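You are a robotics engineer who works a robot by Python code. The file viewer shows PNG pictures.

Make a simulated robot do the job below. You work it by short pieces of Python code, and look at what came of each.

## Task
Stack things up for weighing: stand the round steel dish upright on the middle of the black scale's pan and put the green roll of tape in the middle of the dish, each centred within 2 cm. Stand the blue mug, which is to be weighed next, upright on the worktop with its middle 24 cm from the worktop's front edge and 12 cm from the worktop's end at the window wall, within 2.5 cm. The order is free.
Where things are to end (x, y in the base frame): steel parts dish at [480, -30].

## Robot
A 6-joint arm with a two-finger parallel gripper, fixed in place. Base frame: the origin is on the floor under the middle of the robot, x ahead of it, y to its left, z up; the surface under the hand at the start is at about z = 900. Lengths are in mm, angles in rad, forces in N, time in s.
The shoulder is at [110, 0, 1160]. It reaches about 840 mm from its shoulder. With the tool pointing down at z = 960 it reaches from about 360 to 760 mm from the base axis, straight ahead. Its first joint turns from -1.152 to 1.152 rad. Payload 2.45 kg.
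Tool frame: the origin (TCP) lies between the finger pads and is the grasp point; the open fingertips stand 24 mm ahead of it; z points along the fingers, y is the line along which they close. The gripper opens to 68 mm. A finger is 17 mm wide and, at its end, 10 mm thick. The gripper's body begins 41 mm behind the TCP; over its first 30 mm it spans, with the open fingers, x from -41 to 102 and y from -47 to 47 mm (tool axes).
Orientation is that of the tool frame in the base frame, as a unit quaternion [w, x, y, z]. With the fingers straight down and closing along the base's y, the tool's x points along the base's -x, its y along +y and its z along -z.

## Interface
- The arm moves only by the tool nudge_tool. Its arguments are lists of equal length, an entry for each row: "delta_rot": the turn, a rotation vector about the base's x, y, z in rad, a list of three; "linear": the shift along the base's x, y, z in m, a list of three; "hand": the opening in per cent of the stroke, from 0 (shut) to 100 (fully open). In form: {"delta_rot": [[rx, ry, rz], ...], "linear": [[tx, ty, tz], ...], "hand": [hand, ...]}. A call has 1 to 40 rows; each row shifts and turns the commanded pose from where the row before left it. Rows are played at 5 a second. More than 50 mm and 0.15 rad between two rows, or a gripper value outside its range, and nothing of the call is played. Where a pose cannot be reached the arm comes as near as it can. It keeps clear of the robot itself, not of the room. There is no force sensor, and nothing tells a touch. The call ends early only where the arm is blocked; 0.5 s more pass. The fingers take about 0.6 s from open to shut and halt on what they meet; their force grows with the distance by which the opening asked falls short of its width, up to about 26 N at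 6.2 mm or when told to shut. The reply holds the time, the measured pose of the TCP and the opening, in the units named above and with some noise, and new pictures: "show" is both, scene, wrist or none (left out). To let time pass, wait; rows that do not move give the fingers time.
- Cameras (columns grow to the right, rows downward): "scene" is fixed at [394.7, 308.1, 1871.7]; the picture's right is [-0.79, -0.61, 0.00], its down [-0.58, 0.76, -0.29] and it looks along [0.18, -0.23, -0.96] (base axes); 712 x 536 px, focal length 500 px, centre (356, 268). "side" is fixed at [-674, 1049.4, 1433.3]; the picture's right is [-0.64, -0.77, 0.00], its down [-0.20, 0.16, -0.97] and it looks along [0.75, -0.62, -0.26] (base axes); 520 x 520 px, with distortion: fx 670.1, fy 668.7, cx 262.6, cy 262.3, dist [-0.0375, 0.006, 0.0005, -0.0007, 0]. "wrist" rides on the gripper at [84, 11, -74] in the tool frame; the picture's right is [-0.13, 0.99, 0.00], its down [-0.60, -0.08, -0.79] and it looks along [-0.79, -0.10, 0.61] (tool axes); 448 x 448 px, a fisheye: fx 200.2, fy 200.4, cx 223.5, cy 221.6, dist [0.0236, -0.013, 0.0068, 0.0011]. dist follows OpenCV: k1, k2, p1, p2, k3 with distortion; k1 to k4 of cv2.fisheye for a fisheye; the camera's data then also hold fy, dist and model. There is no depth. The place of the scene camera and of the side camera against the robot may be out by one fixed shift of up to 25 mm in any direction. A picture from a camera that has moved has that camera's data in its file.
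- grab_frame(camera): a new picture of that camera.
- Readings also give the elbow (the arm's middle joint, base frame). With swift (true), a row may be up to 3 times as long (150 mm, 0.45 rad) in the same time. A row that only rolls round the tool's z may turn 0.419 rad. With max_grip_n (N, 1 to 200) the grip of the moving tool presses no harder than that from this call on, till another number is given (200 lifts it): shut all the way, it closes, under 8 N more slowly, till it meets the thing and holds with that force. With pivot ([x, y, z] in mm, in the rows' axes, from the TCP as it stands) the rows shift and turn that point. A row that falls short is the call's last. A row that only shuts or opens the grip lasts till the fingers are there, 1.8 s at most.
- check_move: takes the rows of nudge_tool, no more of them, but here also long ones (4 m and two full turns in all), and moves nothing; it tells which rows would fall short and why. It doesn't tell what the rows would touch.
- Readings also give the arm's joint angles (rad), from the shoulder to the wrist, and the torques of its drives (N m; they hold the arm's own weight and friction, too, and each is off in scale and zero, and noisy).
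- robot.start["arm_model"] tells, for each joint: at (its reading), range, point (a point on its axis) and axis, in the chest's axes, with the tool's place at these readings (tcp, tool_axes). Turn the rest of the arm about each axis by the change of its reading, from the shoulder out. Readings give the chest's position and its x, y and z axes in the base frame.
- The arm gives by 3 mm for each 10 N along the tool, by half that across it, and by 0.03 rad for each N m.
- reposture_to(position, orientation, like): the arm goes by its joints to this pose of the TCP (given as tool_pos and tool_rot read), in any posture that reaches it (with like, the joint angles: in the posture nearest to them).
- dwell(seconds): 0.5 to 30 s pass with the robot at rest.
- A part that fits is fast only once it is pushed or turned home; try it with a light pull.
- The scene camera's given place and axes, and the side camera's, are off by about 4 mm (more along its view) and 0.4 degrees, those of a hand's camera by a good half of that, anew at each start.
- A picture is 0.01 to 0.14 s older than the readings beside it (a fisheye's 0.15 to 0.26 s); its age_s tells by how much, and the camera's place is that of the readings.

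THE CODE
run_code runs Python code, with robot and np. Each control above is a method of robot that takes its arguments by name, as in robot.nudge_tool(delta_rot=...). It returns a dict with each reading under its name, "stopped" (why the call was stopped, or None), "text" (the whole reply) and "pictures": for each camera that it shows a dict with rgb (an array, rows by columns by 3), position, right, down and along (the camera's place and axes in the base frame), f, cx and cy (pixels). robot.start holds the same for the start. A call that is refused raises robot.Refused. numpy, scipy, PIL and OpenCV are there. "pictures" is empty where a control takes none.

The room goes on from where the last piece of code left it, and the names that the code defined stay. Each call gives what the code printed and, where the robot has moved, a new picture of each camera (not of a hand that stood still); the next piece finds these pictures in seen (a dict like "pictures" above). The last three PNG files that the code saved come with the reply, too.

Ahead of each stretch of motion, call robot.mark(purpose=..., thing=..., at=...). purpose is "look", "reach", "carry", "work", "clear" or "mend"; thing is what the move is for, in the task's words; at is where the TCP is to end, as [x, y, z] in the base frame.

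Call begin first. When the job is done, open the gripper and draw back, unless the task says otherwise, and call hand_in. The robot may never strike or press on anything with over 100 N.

Request:
begin()

```text
The code runs in /workdir/runs/start0.
time: 0.0
tool_pos: [292.5, 351.4, 1124.2]
tool_rot: [0.0, 0.0, 1.0, 0.0]
grip_width: 68.0
joint angles: [-1.091, 0.206, 0.0, 1.941, 0.0, 0.995, 1.091]
joint torques: [-0.17, -7.34, 0.18, -4.81, 0.04, 0.04, -0.03]
elbow: [154.7, 81.6, 1464.4]
chest position: [110.7, -0.6, 1160.4]
chest axes: [[1.0, -0.0002, 0.0], [0.0002, 1.0, 0.0], [0.0, 0.0, 1.0]]
at 0 s; pictures: scene, wrist, side
```

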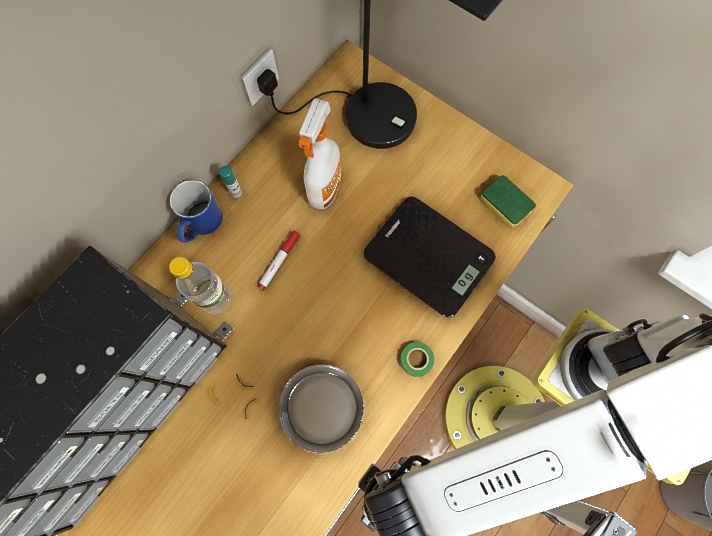

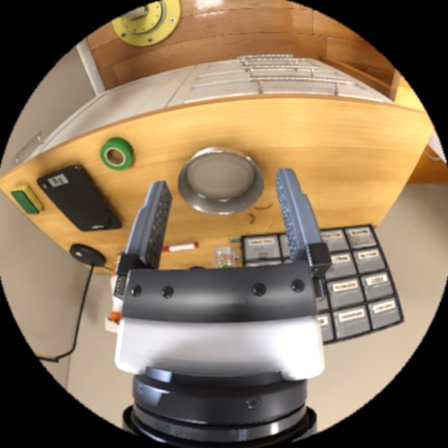

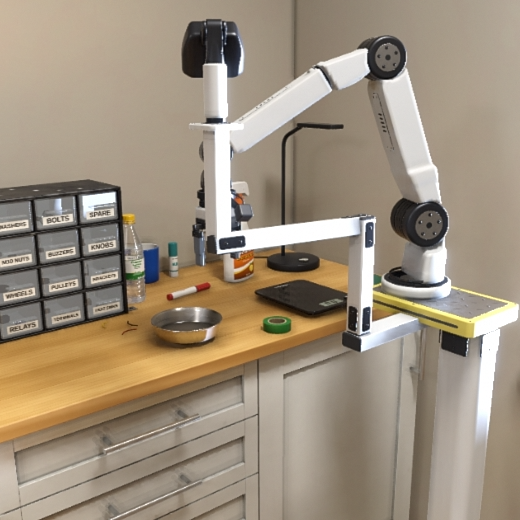

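```python
import cv2, json
from PIL import Image
S=robot.start
print(S.keys())
for k,v in S.items():
    if k not in('pictures',): print(k,v)
for k,p in S['pictures'].items():
    print(k,{a:b for a,b in p.items() if a!='rgb'}, p['rgb'].shape)
def crop(img,x0,y0,x1,y1,s,name):
    im=Image.fromarray(img[y0:y1,x0:x1]).resize(((x1-x0)*s,(y1-y0)*s),Image.BICUBIC); im.save(name)
for k,p in S['pictures'].items():
    Image.fromarray(p['rgb']).resize((p['rgb'].shape[1]*2,p['rgb'].shape[0]*2),Image.BICUBIC).save(k+'2.png')
```

```text
dict_keys(['stopped', 'text', 'time', 'tool_pos', 'tool_rot', 'grip_width', 'joint angles', 'joint torques', 'elbow', 'chest position', 'chest axes', 'pictures', 'arm_model'])
stopped None
text time: 0.0
tool_pos: [292.5, 351.4, 1124.2]
tool_rot: [0.0, 0.0, 1.0, 0.0]
grip_width: 68.0
joint angles: [-1.091, 0.206, 0.0, 1.941, 0.0, 0.995, 1.091]
joint torques: [-0.17, -7.34, 0.18, -4.81, 0.04, 0.04, -0.03]
elbow: [154.7, 81.6, 1464.4]
chest position: [110.7, -0.6, 1160.4]
chest axes: [[1.0, -0.0002, 0.0], [0.0002, 1.0, 0.0], [0.0, 0.0, 1.0]]
time 0.0
tool_pos [292.5, 351.4, 1124.2]
tool_rot [0.0, 0.0, 1.0, 0.0]
grip_width 68.0
joint angles [-1.091, 0.206, 0.0, 1.941, 0.0, 0.995, 1.091]
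joint torques [-0.17, -7.34, 0.18, -4.81, 0.04, 0.04, -0.03]
elbow [154.7, 81.6, 1464.4]
chest position [110.7, -0.6, 1160.4]
chest axes [[1.0, -0.0002, 0.0], [0.0002, 1.0, 0.0], [0.0, 0.0, 1.0]]
arm_model {'at': [-1.09048, 0.20595, 0.0, 1.94028, 0.00017, 0.99536, 1.09048], 'range': [[-1.11701, 1.11701], [-0.31416, 2.70526], [0.0, 0.0], [0.03491, 2.56563], [-2.86234, 2.86234], [-2.00713, 2.00713], [-3.00197, 3.00197]], 'point': [[0.0, 0.0, -118.0], [0.0, 0.0, 0.0], [9.0, 17.2, 93.0], [42.9, 82.3, 304.2], [92.7, 177.9, 268.5], [183.1, 351.5, 141.5], [183.1, 351.5, 75.5]], 'axis': [[0.0, 0.0, -1.0], [-0.8869, 0.462, 0.0], [0.0, 0.0, 0.0], [-0.8869, 0.462, 0.0], [0.3876, 0.744, -0.5442], [-0.8868, 0.4621, 0.0002], [-0.0002, 0.0001, -1.0]], 'slides': [False, False, False, False, False, False, False], 'tcp': [183.1, 351.5, -35.5], 'tool_axes': [[-1.0, 0.0001, 0.0002], [0.0001, 1.0, 0.0001], [-0.0002, 0.0001, -1.0]]}
scene {'position': array([ 394.7,  308.1, 1871.7]), 'right': array([-0.792 , -0.6106,  0.    ]), 'down': array([-0.5836,  0.7569, -0.2942]), 'along': array([ 0.1796, -0.233 , -0.9558]), 'f': 500.0, 'cx': 356.0, 'cy': 268.0, 'age_s': 0.08} (536, 712, 3)
wrist {'position': array([ 206.8,  362.9, 1199.3]), 'right': array([ 1.299e-01,  9.916e-01, -2.000e-04]), 'down': array([ 0.6045, -0.079 ,  0.7927]), 'along': array([ 0.786 , -0.1031, -0.6096]), 'f': 200.2, 'cx': 223.5, 'cy': 221.6, 'fy': 200.4, 'dist': array([ 0.0236, -0.013 ,  0.0068,  0.0011]), 'model': 'fisheye', 'age_s': 0.174} (448, 448, 3)
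side {'position': array([-674. , 1049.4, 1433.3]), 'right': array([-0.6363, -0.7714,  0.    ]), 'down': array([-0.1968,  0.1624, -0.9669]), 'along': array([ 0.7459, -0.6153, -0.2552]), 'f': 670.1, 'cx': 262.6, 'cy': 262.3, 'fy': 668.7, 'dist': array([-0.0375,  0.006 ,  0.0005, -0.0007,  0.    ]), 'model': 'radial', 'age_s': 0.087} (520, 520, 3)
at 0 s; pictures: scene2.png, wrist2.png, side2.png
```

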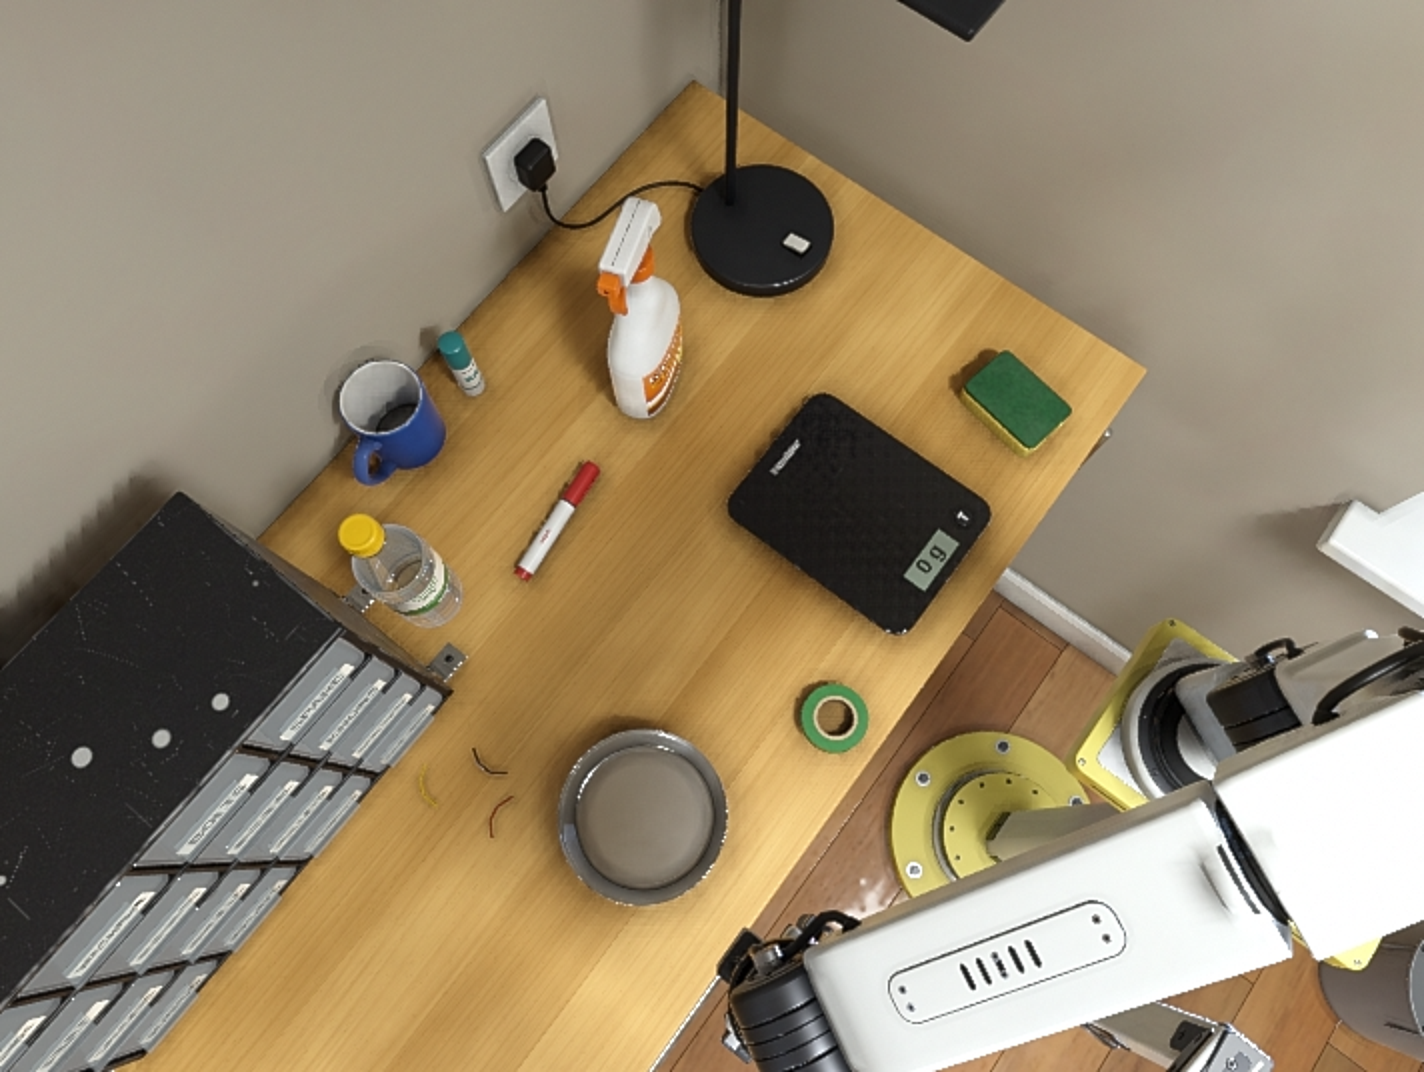

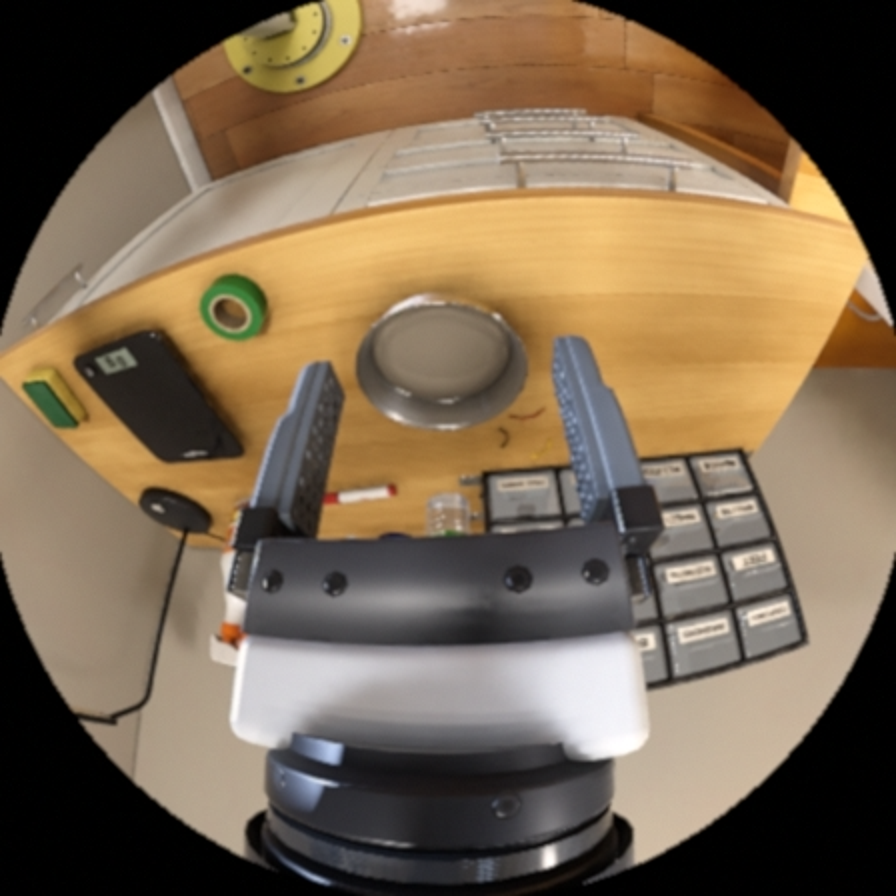

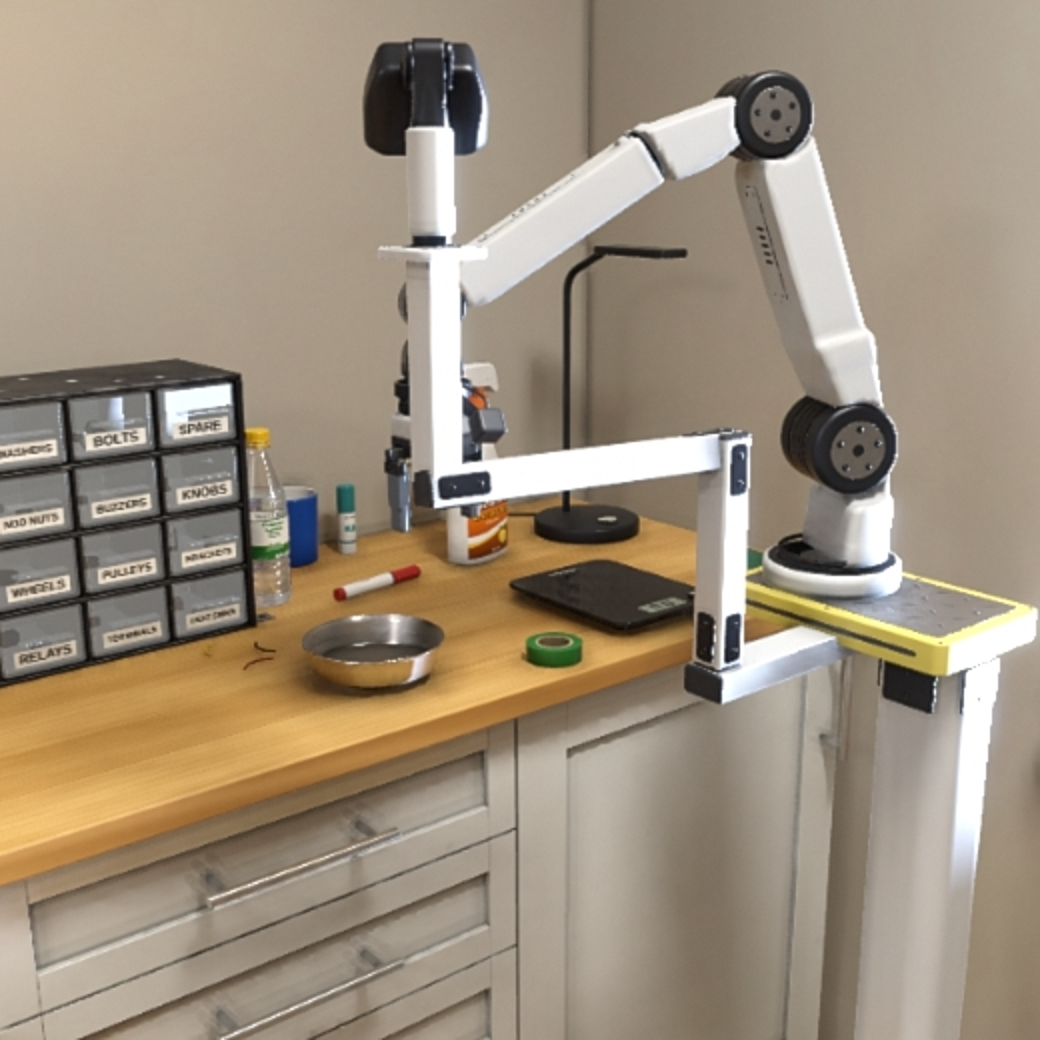

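```python
def ray(p,u,v):
    R=np.array([p['right'],p['down'],p['along']]).T
    K=np.array([[p['f'],0,p['cx']],[0,p.get('fy',p['f']),p['cy']],[0,0,1.]])
    pt=np.array([[[u,v]]],float)
    m=p.get('model')
    if m=='fisheye':
        x=(u-p['cx'])/p['f'];y=(v-p['cy'])/p['fy'];td=np.hypot(x,y);k=p['dist'];t=td
        for i in range(20):
            f=t*(1+k[0]*t**2+k[1]*t**4+k[2]*t**6+k[3]*t**8)-td
            df=1+3*k[0]*t**2+5*k[1]*t**4+7*k[2]*t**6+9*k[3]*t**8
            t-=f/df
        d=np.array([x/td*np.sin(t),y/td*np.sin(t),np.cos(t)]) if td>1e-9 else np.array([0,0,1.])
    elif m=='radial':
        q=cv2.undistortPoints(pt,K,np.array(p['dist']))[0,0]; d=np.array([q[0],q[1],1.])
    else: d=np.array([(u-p['cx'])/p['f'],(v-p['cy'])/p['f'],1.])
    d=R@d
    return np.array(p['position'],float),d/np.linalg.norm(d)
def onz(p,u,v,z):
    o,d=ray(p,u,v); return o+d*(z-o[2])/d[2]
def proj(p,P):
    P=np.atleast_2d(np.array(P,float))
    R=np.array([p['right'],p['down'],p['along']])
    c=(P-p['position'])@R.T
    m=p.get('model')
    if m=='fisheye':
        r=np.hypot(c[:,0],c[:,1]);t=np.arctan2(r,c[:,2]);k=p['dist']
        td=t*(1+k[0]*t**2+k[1]*t**4+k[2]*t**6+k[3]*t**8)
        x=c[:,0]/r*td;y=c[:,1]/r*td
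    else:
        x=c[:,0]/c[:,2];y=c[:,1]/c[:,2]
        if m=='radial':
            k=p['dist'];r2=x*x+y*y;s=1+k[0]*r2+k[1]*r2*r2+k[4]*r2**3
            x,y=x*s+2*k[2]*x*y+k[3]*(r2+2*x*x),y*s+k[2]*(r2+2*y*y)+2*k[3]*x*y
    return np.stack([x*p['f']+p['cx'],y*p.get('fy',p['f'])+p['cy']],1)
def tri(obs):
    A=np.zeros((3,3));b=np.zeros(3);rs=[ray(*o) for o in obs]
    for o,d in rs:
        M=np.eye(3)-np.outer(d,d);A+=M;b+=M@o
    X=np.linalg.solve(A,b)
    return X,[round(float(np.linalg.norm(np.cross(X-o,d))),1) for o,d in rs]
def avg(cam,n=6):
    ps=[]
    for i in range(n):
        r=robot.grab_frame(camera=cam); ps.append(r['pictures'][cam])
    p=dict(ps[-1]); p['rgb']=np.mean([q['rgb'] for q in ps],0).round().astype(np.uint8)
    p['position']=np.mean([q['position'] for q in ps],0)
    return p
sc0=avg('scene');sd0=avg('side');wr0=avg('wrist')
print(wr0['position'],wr0['along'])
def zoom(p,x0,y0,x1,y1,s,name,curves=(),grid=20):
    img=p['rgb'][y0:y1,x0:x1]
    im=cv2.resize(img,None,fx=s,fy=s,interpolation=cv2.INTER_CUBIC).copy()
    f=lambda u,v:((u-x0+.5)*s-.5,(v-y0+.5)*s-.5)
    if grid:
        for u in range((x0//grid+1)*grid,x1,grid):
            a=int(f(u,0)[0]);cv2.line(im,(a,0),(a,8),(255,0,0),1);cv2.putText(im,str(u),(a+2,18),0,.4,(255,0,0),1)
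        for v in range((y0//grid+1)*grid,y1,grid):
            a=int(f(0,v)[1]);cv2.line(im,(0,a),(8,a),(255,0,0),1);cv2.putText(im,str(v),(10,a+4),0,.4,(255,0,0),1)
    for c in curves:
        col=(255,0,255)
        if isinstance(c,tuple): c,col=c
        for u,v in proj(p,c):
            a,b=f(u,v)
            if abs(a)<5000 and abs(b)<5000: cv2.circle(im,(int(round(a)),int(round(b))),1,col,-1)
    Image.fromarray(im).save(name)
zoom(sc0,150,140,290,330,6,'a.png')
zoom(sd0,110,190,300,360,6,'b.png')
zoom(sc0,260,170,590,470,4,'c.png')
for n,(u,v) in dict(corner_front=(573,185),corner_back=(347.5,40),edge=(330,530),edge2=(497,297),tape=(417,358),dish=(321,408),mug=(203,215)).items():
    print(n,onz(sc0,u,v,900))
```

```text
[ 206.8  362.9 1199.3] [ 0.786  -0.1031 -0.6096]
corner_front [ 322.64940026 -360.06039628  900.        ]
corner_back [ 937.74566586 -363.35610432  900.        ]
edge [320.26830288 479.13119278 900.        ]
edge2 [317.20000539 -52.75687788 900.        ]
tape [373.43880066 143.1396022  900.        ]
dish [461.74529328 328.38618057 900.        ]
mug [903.15138443 175.27601183 900.        ]
at 0 s; pictures: a.png, b.png, c.png
```

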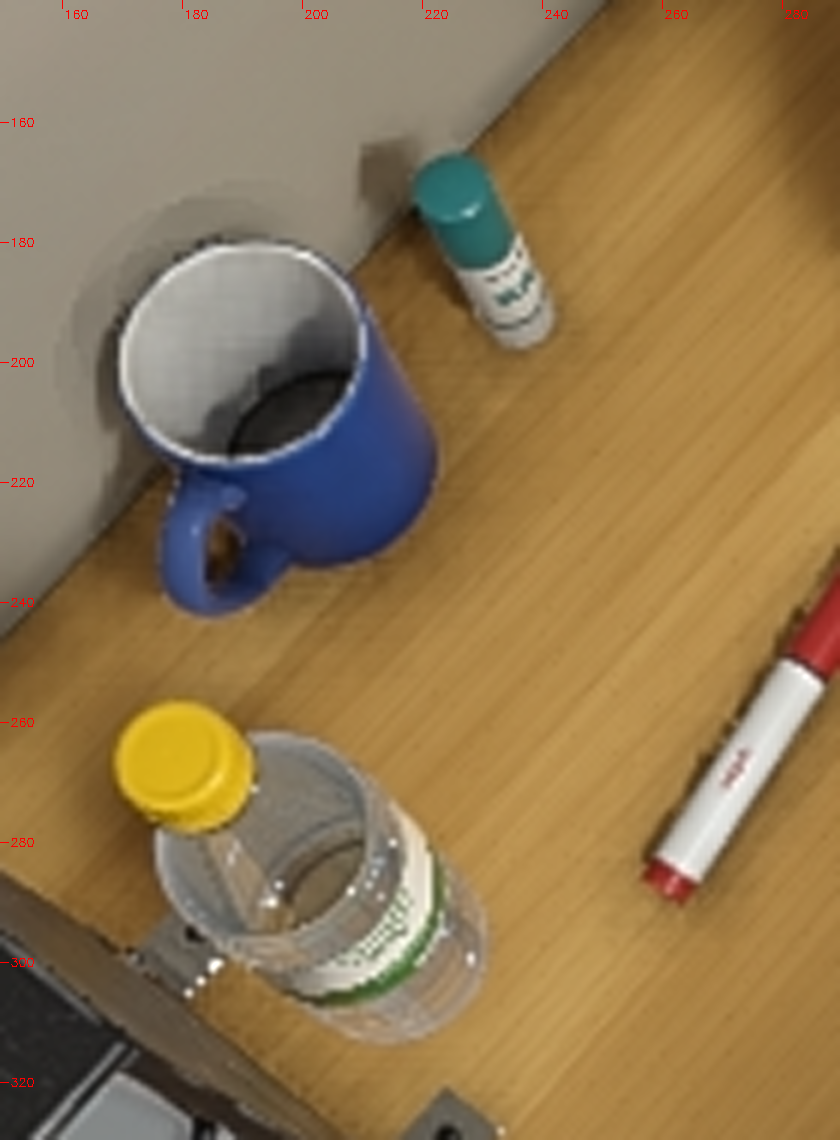

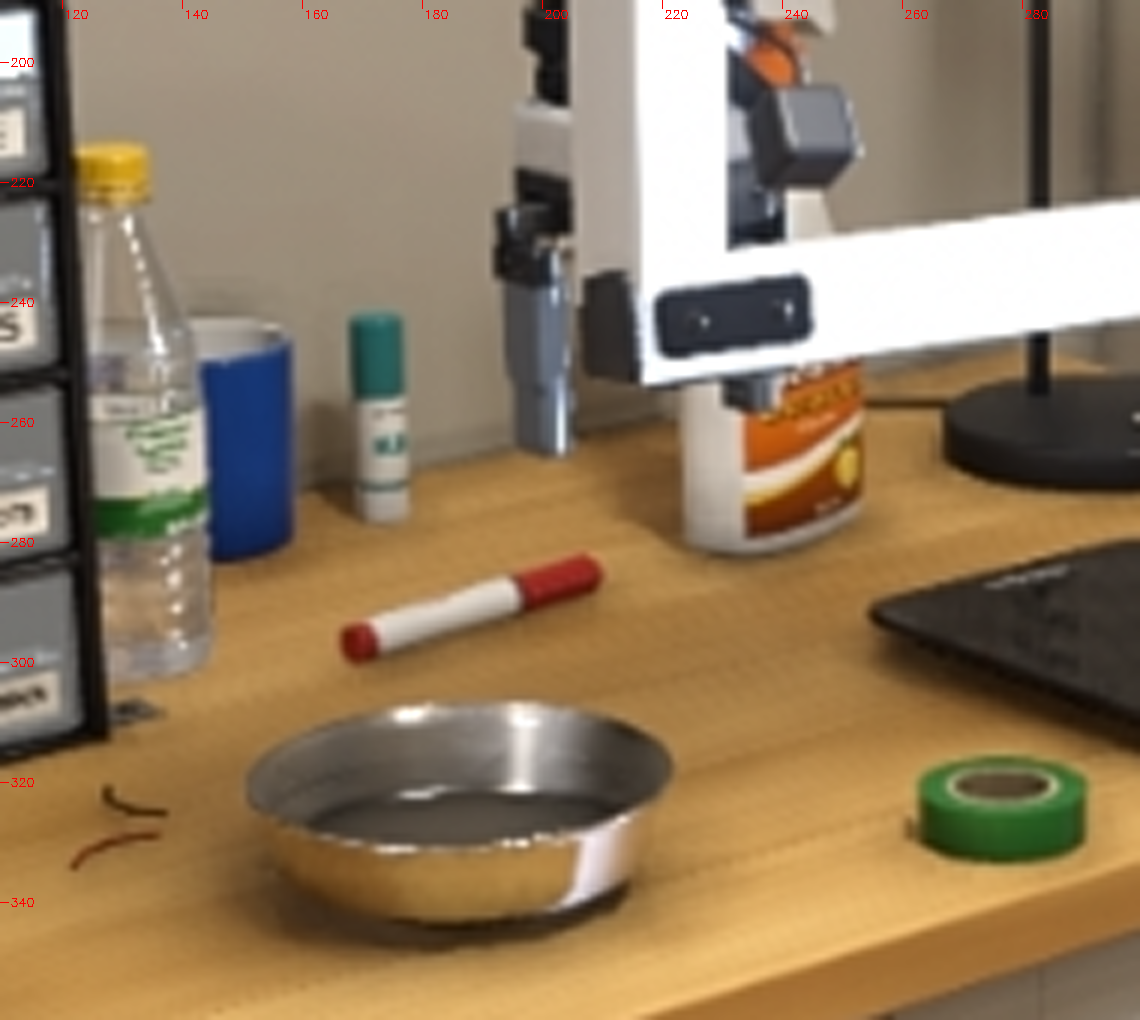

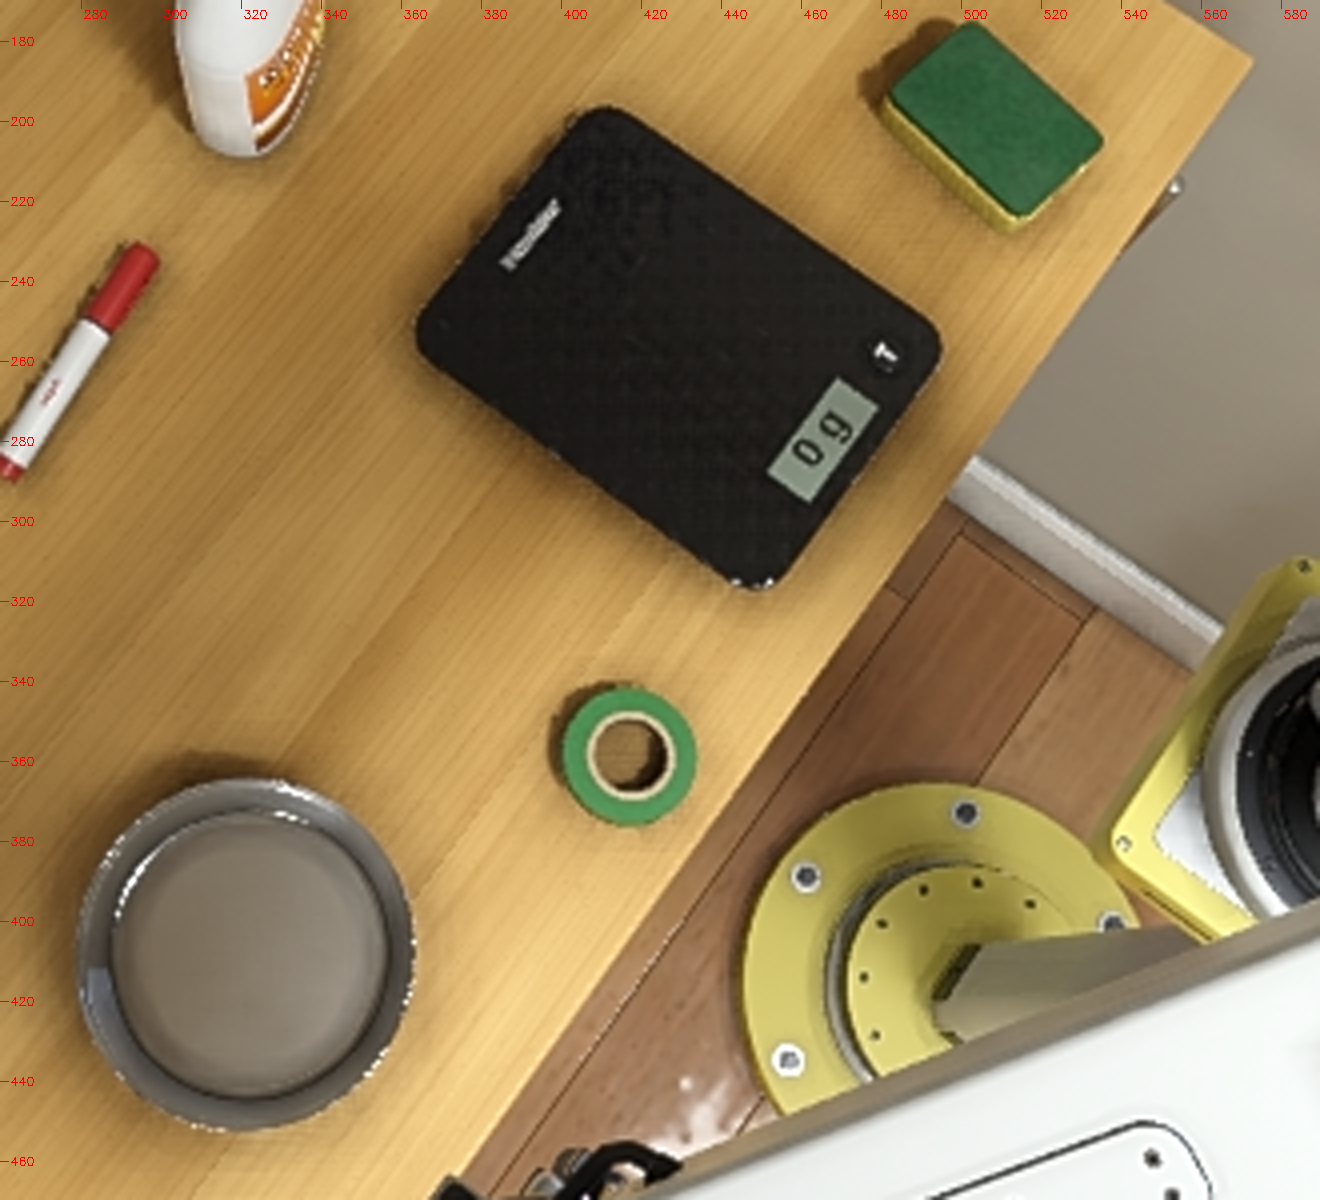

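```python
zoom(wr0,0,90,150,290,7,'a.png',grid=10)
zoom(wr0,150,80,310,280,7,'b.png',grid=10)
zoom(sd0,240,230,400,360,8,'c.png',grid=10)
```

```text
at 0 s; pictures: a.png, b.png, c.png
```

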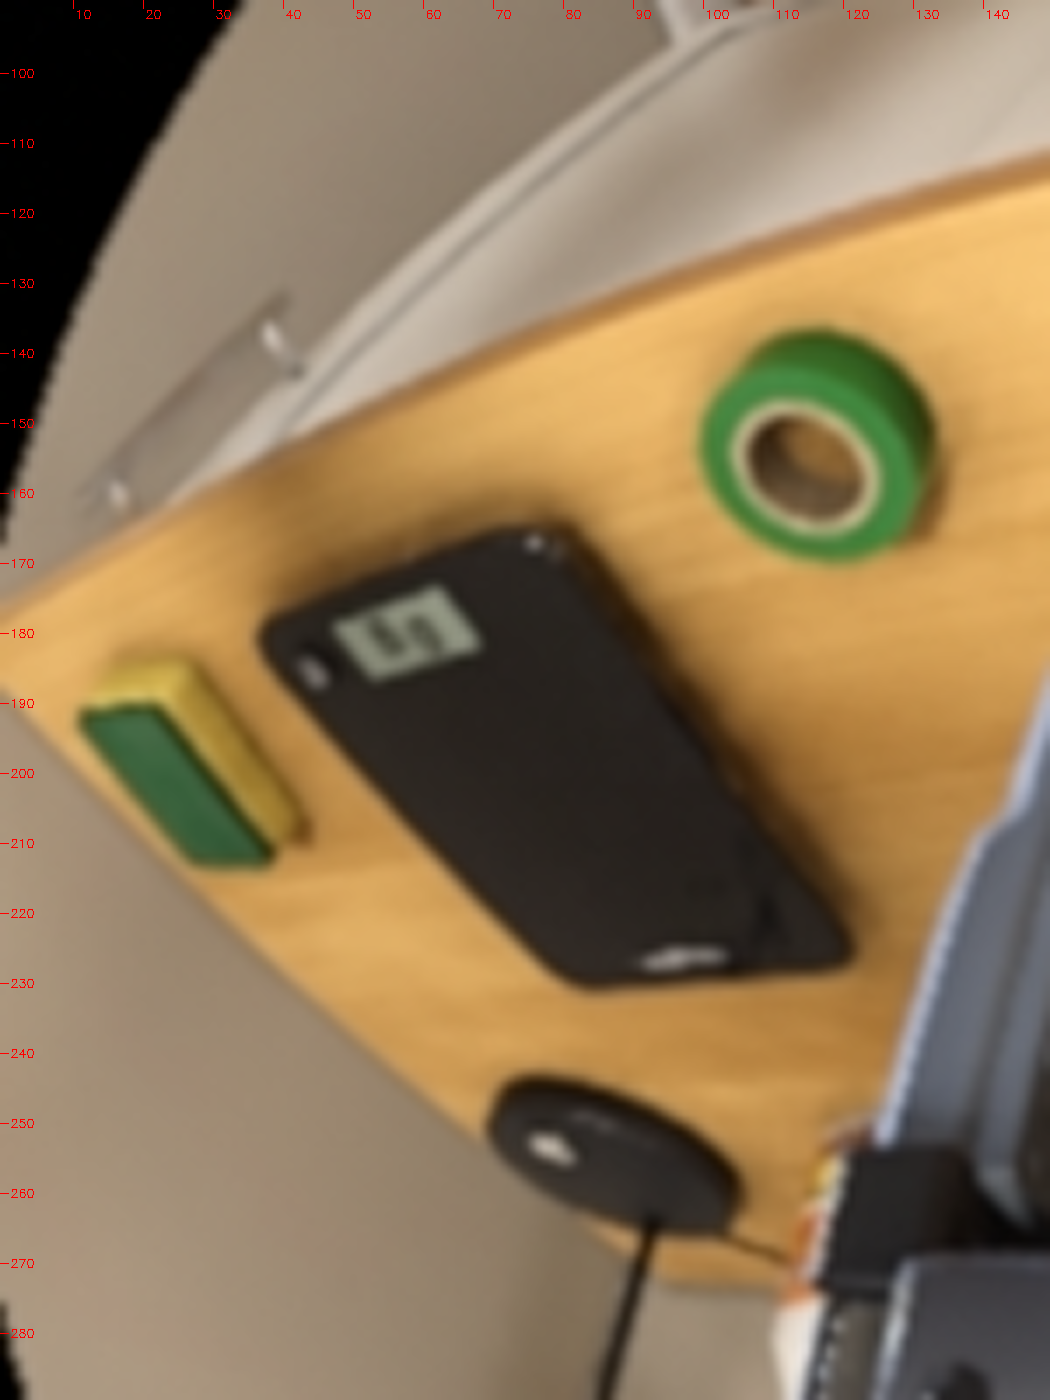

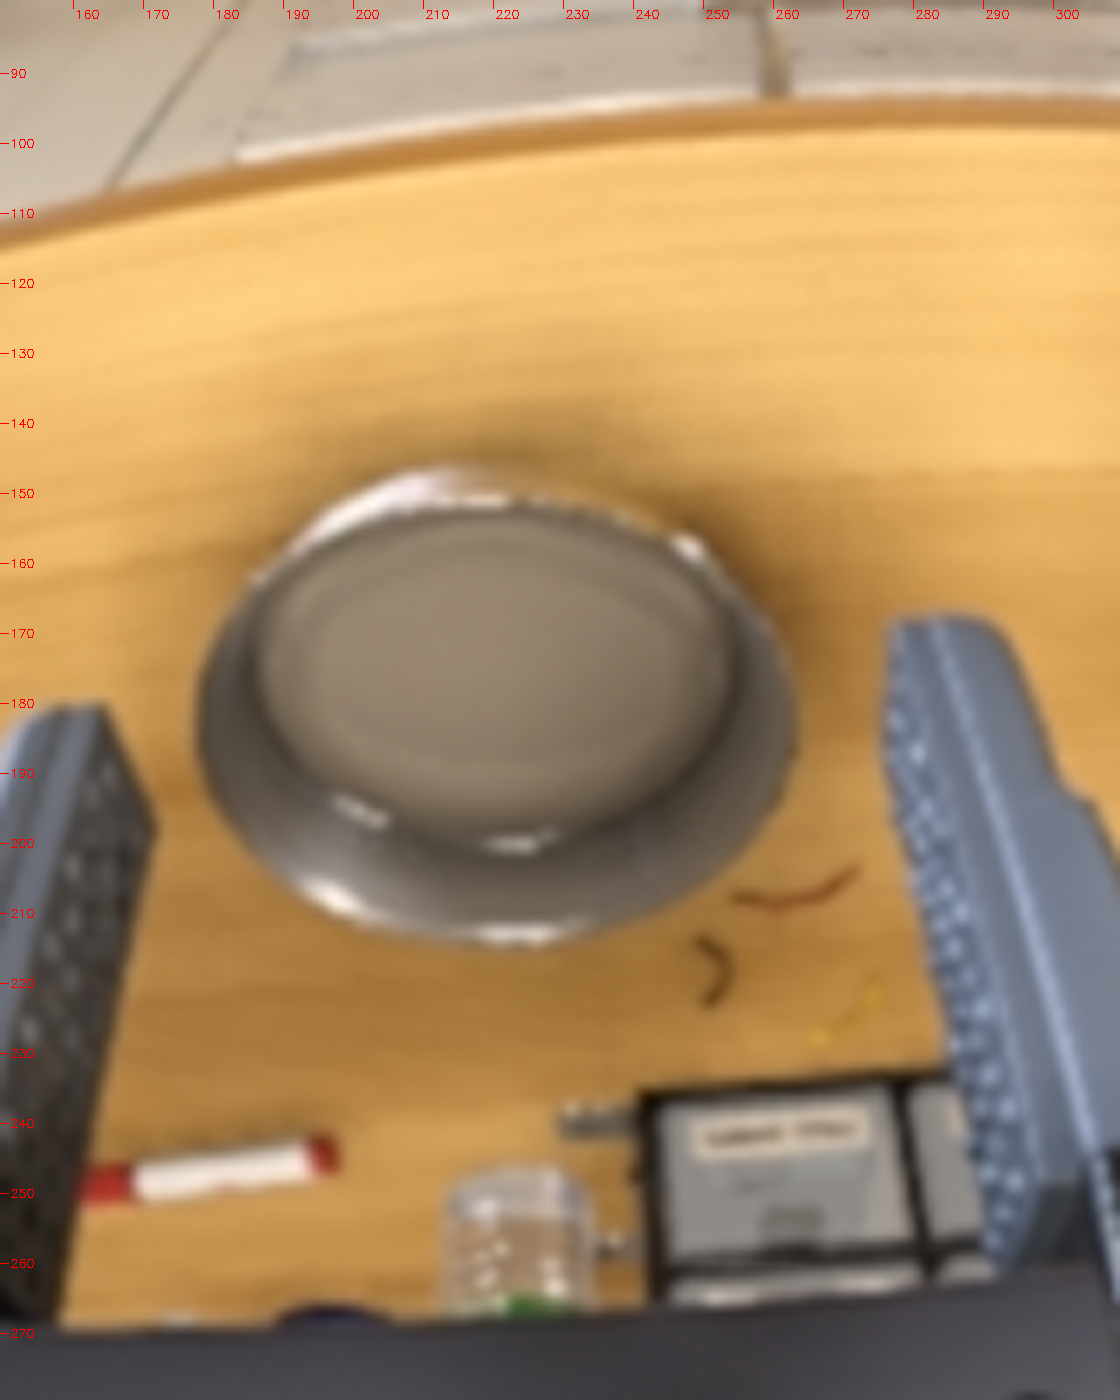

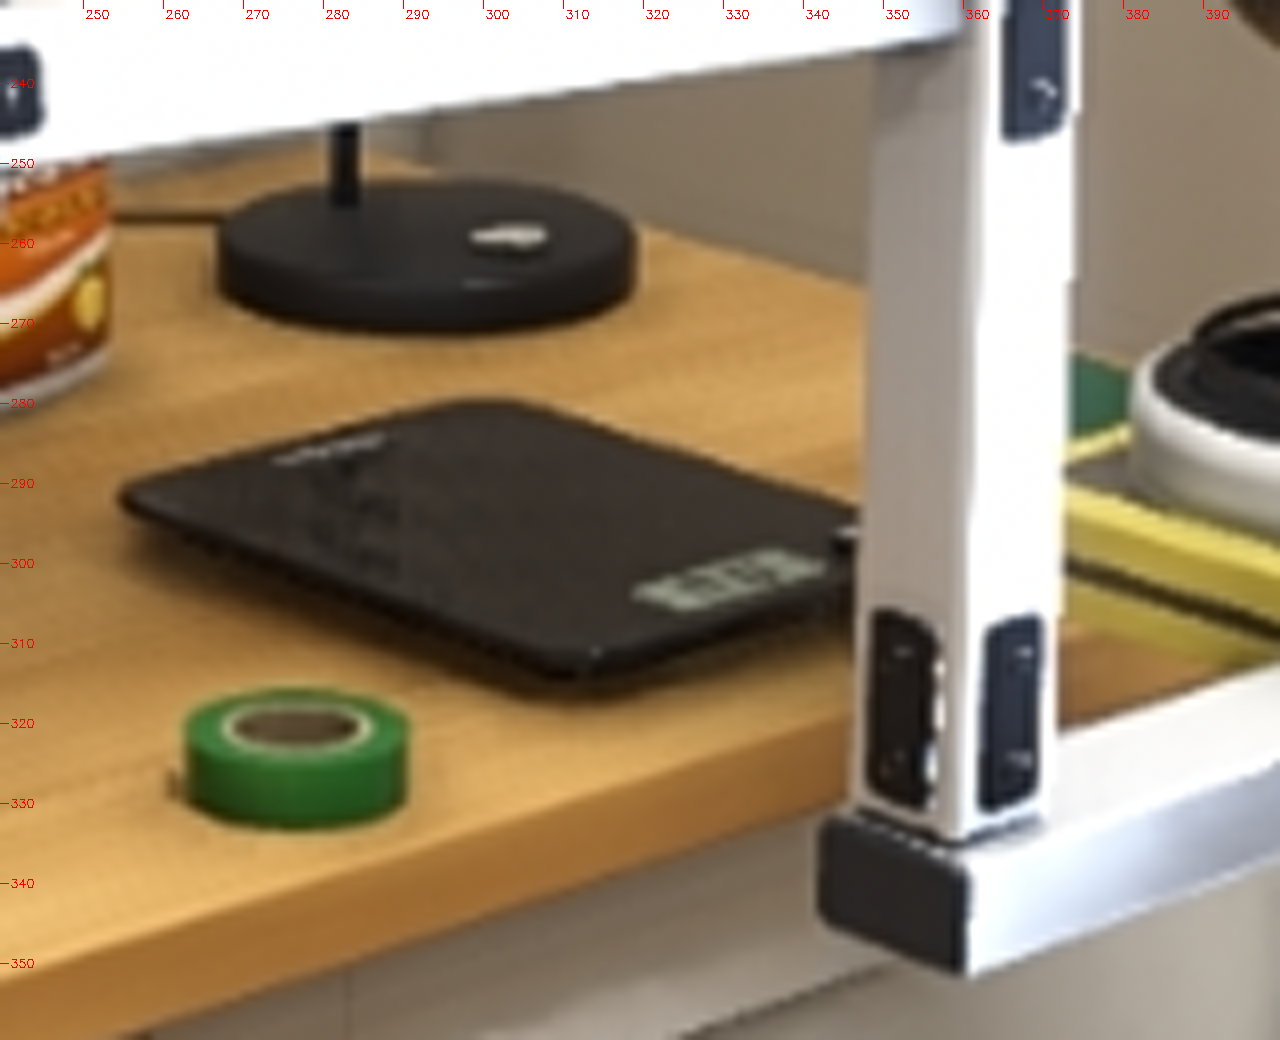

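```python
from scipy.optimize import least_squares
from scipy.spatial.transform import Rotation as Rot
F={
'tape':dict(sc=(417.4,358.4),wr=(114.6,156.1),sd=(276.7,320.3)),
'disp':dict(sc=(465.5,279.4),wr=(57.5,180.3),sd=(330.8,302.2)),
'T':dict(sc=(480.9,258.1),wr=(44.3,185.7)),
'logo':dict(sc=(392.4,228.1),wr=(97.1,226.4),sd=(280.8,285.8)),
'switch':dict(sc=(397.8,121.3),wr=(78.3,253.6),sd=(303.4,259.1)),
'marker':dict(sc=(283.1,250.6),wr=(168.9,248.6),sd=(196.1,288.3)),
'r1':dict(sc=(255.8,398.3),wr=(254.3,207.4),sd=(136.1,328.8)),
'r2':dict(sc=(246.3,418.3),wr=(272.1,203.9),sd=(121.6,334.3)),
'b1':dict(sc=(236.8,374.3),wr=(250.4,223.1),sd=(127.6,320.9)),
'b2':dict(sc=(253.3,386.3),wr=(249.1,213.4),sd=(137.4,324.9)),
'glue':dict(sc=(225.0,170.5),sd=(172.3,242.2)),
'cap':dict(sc=(178.0,265.0),sd=(128.0,214.5)),
}
def adj(p,dp,dr):
    q=dict(p);R=Rot.from_rotvec(dr).as_matrix()
    q['position']=np.array(p['position'])+dp
    for k in('right','down','along'): q[k]=R@np.array(p[k])
    return q
names=list(F)
base=dict(sc=sc0,sd=sd0,wr=wr0)
X0=np.array([tri([(base[c],*uv) for c,uv in F[n].items()])[0] for n in names])
for n in names: print(n,tri([(base[c],*uv) for c,uv in F[n].items()]))
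def cams(x):
    return dict(sc=adj(sc0,x[0:3]+x[3:6],x[6:9]),sd=adj(sd0,x[0:3]+x[9:12],x[12:15]),wr=adj(wr0,x[15:18],x[18:21]))
def res(x):
    C=cams(x);X=x[21:].reshape(-1,3);r=[]
    for i,n in enumerate(names):
        for c,uv in F[n].items(): r+=list((proj(C[c],X[i])[0]-uv)/0.6)
    r+=list(x[0:3]/14)+list(x[3:6]/3)+list(x[6:9]/.005)+list(x[9:12]/3)+list(x[12:15]/.005)+list(x[15:18]/1.6)+list(x[18:21]/.003)
    for n in('r1','r2','b1','b2'): r.append((X[names.index(n),2]-901)/3)
    return np.array(r)
o=least_squares(res,np.r_[np.zeros(21),X0.ravel()],x_scale='jac')
np.set_printoptions(precision=4,suppress=True,linewidth=160)
print(o.cost,o.x[:21].reshape(-1,3))
for n,X in zip(names,o.x[21:].reshape(-1,3)): print(n,X.round(1))
C=cams(o.x)
print(np.sqrt(np.diag(np.linalg.inv(o.jac.T@o.jac)))[:27])
for n,(u,v) in dict(corner_front=(573,185),corner_back=(347.5,40),edge=(330,530),edge2=(497,297),back=(130,270),dish=(321,408),mug=(203,215)).items():
    print(n,onz(C['sc'],u,v,900))
```

```text
tape (array([364.36583831, 150.39793726, 931.61274863]), [8.9, 14.8, 8.6])
disp (array([380.34672632, -31.94879628, 929.97598305]), [7.6, 14.6, 9.4])
T (array([ 382.19389192, -100.24156355,  911.17414717]), [6.5, 6.5])
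logo (array([559.82445985, -33.99581423, 926.57645012]), [5.6, 15.5, 11.5])
switch (array([ 695.58199996, -238.14329266,  935.38069594]), [5.7, 16.1, 12.5])
marker (array([707.30901637, 132.4251374 , 916.51018216]), [6.9, 14.9, 11.7])
r1 (array([561.51081253, 387.74679274, 909.17892   ]), [6.8, 14.8, 10.5])
r2 (array([552.48922483, 427.13975259, 909.38753648]), [6.1, 13.9, 9.8])
b1 (array([619.97530111, 376.92194814, 908.54662235]), [5.7, 14.4, 10.7])
b2 (array([579.7584472 , 374.52547656, 910.04725897]), [6.3, 14.5, 10.4])
glue (array([ 871.34550912,   97.63499754, 1016.2544819 ]), [0.5, 0.5])
cap (array([ 753.51969137,  291.84903523, 1134.61044894]), [0.8, 0.8])
6.8623786719597515 [[-15.894    0.9008 -12.6976]
 [ -0.4381  -0.5208  -0.4547]
 [  0.0003   0.0016  -0.0008]
 [ -0.2916   0.562   -0.1283]
 [  0.0026   0.0022   0.0001]
 [  0.2076  -0.0118  -0.0959]
 [ -0.0012  -0.0006   0.0007]]
tape [354.9 149.4 920. ]
disp [369.9 -32.1 919.7]
T [370.2 -85.  924.4]
logo [546.8 -31.2 918.7]
switch [ 680.7 -232.7  928.3]
marker [691.9 136.1 910.1]
r1 [549.3 388.5 901. ]
r2 [540.5 427.4 900.9]
b1 [606.6 377.7 901. ]
b2 [567.2 375.2 902. ]
glue [857.1  97.2 996.6]
cap [ 738.7  292.6 1116.2]
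[4.6727 4.4316 4.4808 2.8602 2.7851 2.7367 0.0038 0.0043 0.0031 2.8847 2.8026 2.7683 0.0031 0.0031 0.0025 1.5907 1.5906 1.3628 0.0026 0.0027 0.0026 2.2629
 2.4666 2.0836 2.4563 3.1339 2.3388]
corner_front [ 305.228  -350.3059  900.    ]
corner_back [ 911.4153 -353.3446  900.    ]
edge [303.5034 477.5237 900.    ]
edge2 [300.0803 -47.2047 900.    ]
back [912.4941 354.3604 900.    ]
dish [442.956  328.6803 900.    ]
mug [877.8353 177.4237 900.    ]
at 0 s; pictures: none, as the robot has not moved
```

```python
def circ(x,y,z,r,n=72):
    t=np.linspace(0,2*np.pi,n,endpoint=False);return np.c_[x+r*np.cos(t),y+r*np.sin(t),np.full(n,z)]
def Z(pts,x0,y0,s): return [((a+.5)/s-.5+x0,(b+.5)/s-.5+y0) for a,b in pts]
def fitcirc(obs,x0,fixz=None):
    def r(x):
        out=[]
        for p,pts in obs:
            c=proj(p,circ(x[0],x[1],x[2] if fixz is None else fixz,x[3],1440))
            for q in pts:
                d=np.linalg.norm(c-q,axis=1);i=d.argmin();t=c[(i+1)%len(c)]-c[i-1];t/=np.linalg.norm(t)
                e=np.array(q)-c[i];out.append(t[0]*e[1]-t[1]*e[0])
        return np.array(out)
    o=least_squares(r,x0,diff_step=1e-4);return o.x.round(1),np.sqrt(np.mean(o.fun**2)).round(2)
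dish_sc=Z([(77,950),(247,778),(418,955),(245,1131),(125,835),(368,830),(370,1075),(125,1078)],260,170,4)
dish_sd=Z([(246,785),(674,768),(460,702),(460,852),(330,838),(600,825),(330,722)],110,190,6)
dish_wr=Z([(196,730),(798,735),(500,944),(480,497),(330,905),(700,885),(255,575)],150,80,7)
print('dish rim',fitcirc([(C['sc'],dish_sc),(C['sd'],dish_sd),(C['wr'],dish_wr)],[443,328,935,78]))
din_sc=Z([(110,950),(250,811),(390,950),(250,1099)],260,170,4)
din_wr=Z([(255,660),(737,660),(500,835)],150,80,7)
din_sd=Z([(460,790),(330,812),(600,807)],110,190,6)
print('dish floor',fitcirc([(C['sc'],din_sc),(C['wr'],din_wr),(C['sd'],din_sd)],[443,328,905,65]))
tape_sc=Z([(562,757),(698,757),(631,687),(631,826)],260,170,4)
tape_wr=Z([(699,450),(840,563),(790,365),(922,495)],0,90,7)
tape_sd=Z([(185,727),(410,725),(297,688)],240,230,8)
print('tape',fitcirc([(C['sc'],tape_sc),(C['wr'],tape_wr),(C['sd'],tape_sd)],[355,149,920,30]))
mug_sc=Z([(118,362),(250,240),(369,335),(235,465),(160,275),(335,270),(330,425),(150,432)],150,140,6)
mug_sd=Z([(292,338),(230,316),(210,362),(260,352)],110,190,6)
print('mug rim',fitcirc([(C['sc'],mug_sc),(C['sd'],mug_sd)],[860,180,990,40]))
mugb_sc=Z([(437,460),(410,530),(330,565)],150,140,6)
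mugb_sd=Z([(295,538),(260,555),(220,561)],110,190,6)
print('mug base',fitcirc([(C['sc'],mugb_sc),(C['sd'],mugb_sd)],[860,180,900,40]))
for n,(u,v) in zip('abcd',Z([(600,90),(958,345),(757,605),(400,335)],260,170,4)): print(onz(C['sc'],u,v,920))
```

```text
dish rim (array([440.5, 326.4, 941.7,  75. ]), np.float64(0.3))
dish floor (array([440.7, 326.5, 911.9,  63.4]), np.float64(0.37))
tape (array([355.3, 149.9, 920.5,  31.5]), np.float64(0.29))
mug rim (array([870.4, 179.8, 996.1,  38.8]), np.float64(0.26))
mug base (array([867.1, 179.6, 902.5,  34.2]), np.float64(0.04))
[ 565.1577 -117.015   920.    ]
[ 343.9116 -112.8286  920.    ]
[348.8494  55.4203 920.    ]
[565.754   51.4757 920.    ]
at 0 s; pictures: none, as the robot has not moved
```

```python
G=(0,255,0)
cur=[circ(440.5,326.4,941.7,75),(circ(440.6,326.4,911.9,63.4),G),(circ(440.6,326.4,900,63.4),(0,255,255)),circ(355.3,149.9,920.5,31.5),(circ(355.3,149.9,900,31.5),G),circ(870,179.8,996,38.8),(circ(869,179.8,900,37),G)]
zoom(C['sd'],110,230,300,360,7,'a.png',cur)
def top(p,z,x0,x1,y0,y1,s,name,grid=50):
    xs=np.arange(x1,x0,-1/s);ys=np.arange(y1,y0,-1/s)
    XX,YY=np.meshgrid(xs,ys,indexing='ij')
    uv=proj(p,np.c_[XX.ravel(),YY.ravel(),np.full(XX.size,z)]).astype(np.float32).reshape(*XX.shape,2)
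    im=cv2.remap(p['rgb'],uv[...,0],uv[...,1],cv2.INTER_CUBIC)
    ov=im.copy()
    for x in range(int(np.ceil(x0/grid))*grid,int(x1),grid):
        a=int(round((x1-x)*s));cv2.line(ov,(0,a),(im.shape[1],a),(0,255,255),1);cv2.putText(im,str(x),(2,a-2),0,.45,(255,0,0),1)
    for y in range(int(np.ceil(y0/grid))*grid,int(y1),grid):
        a=int(round((y1-y)*s));cv2.line(ov,(a,0),(a,im.shape[0]),(0,255,255),1);cv2.putText(im,str(y),(a+2,12),0,.45,(255,0,0),1)
    im=cv2.addWeighted(im,.75,ov,.25,0)
    Image.fromarray(im).save(name);return im
top(C['sc'],900,250,980,-420,520,1.4,'b.png')
zoom(C['sc'],150,140,290,330,6,'c.png',cur)
```

```text
at 0 s; pictures: a.png, b.png, c.png
```

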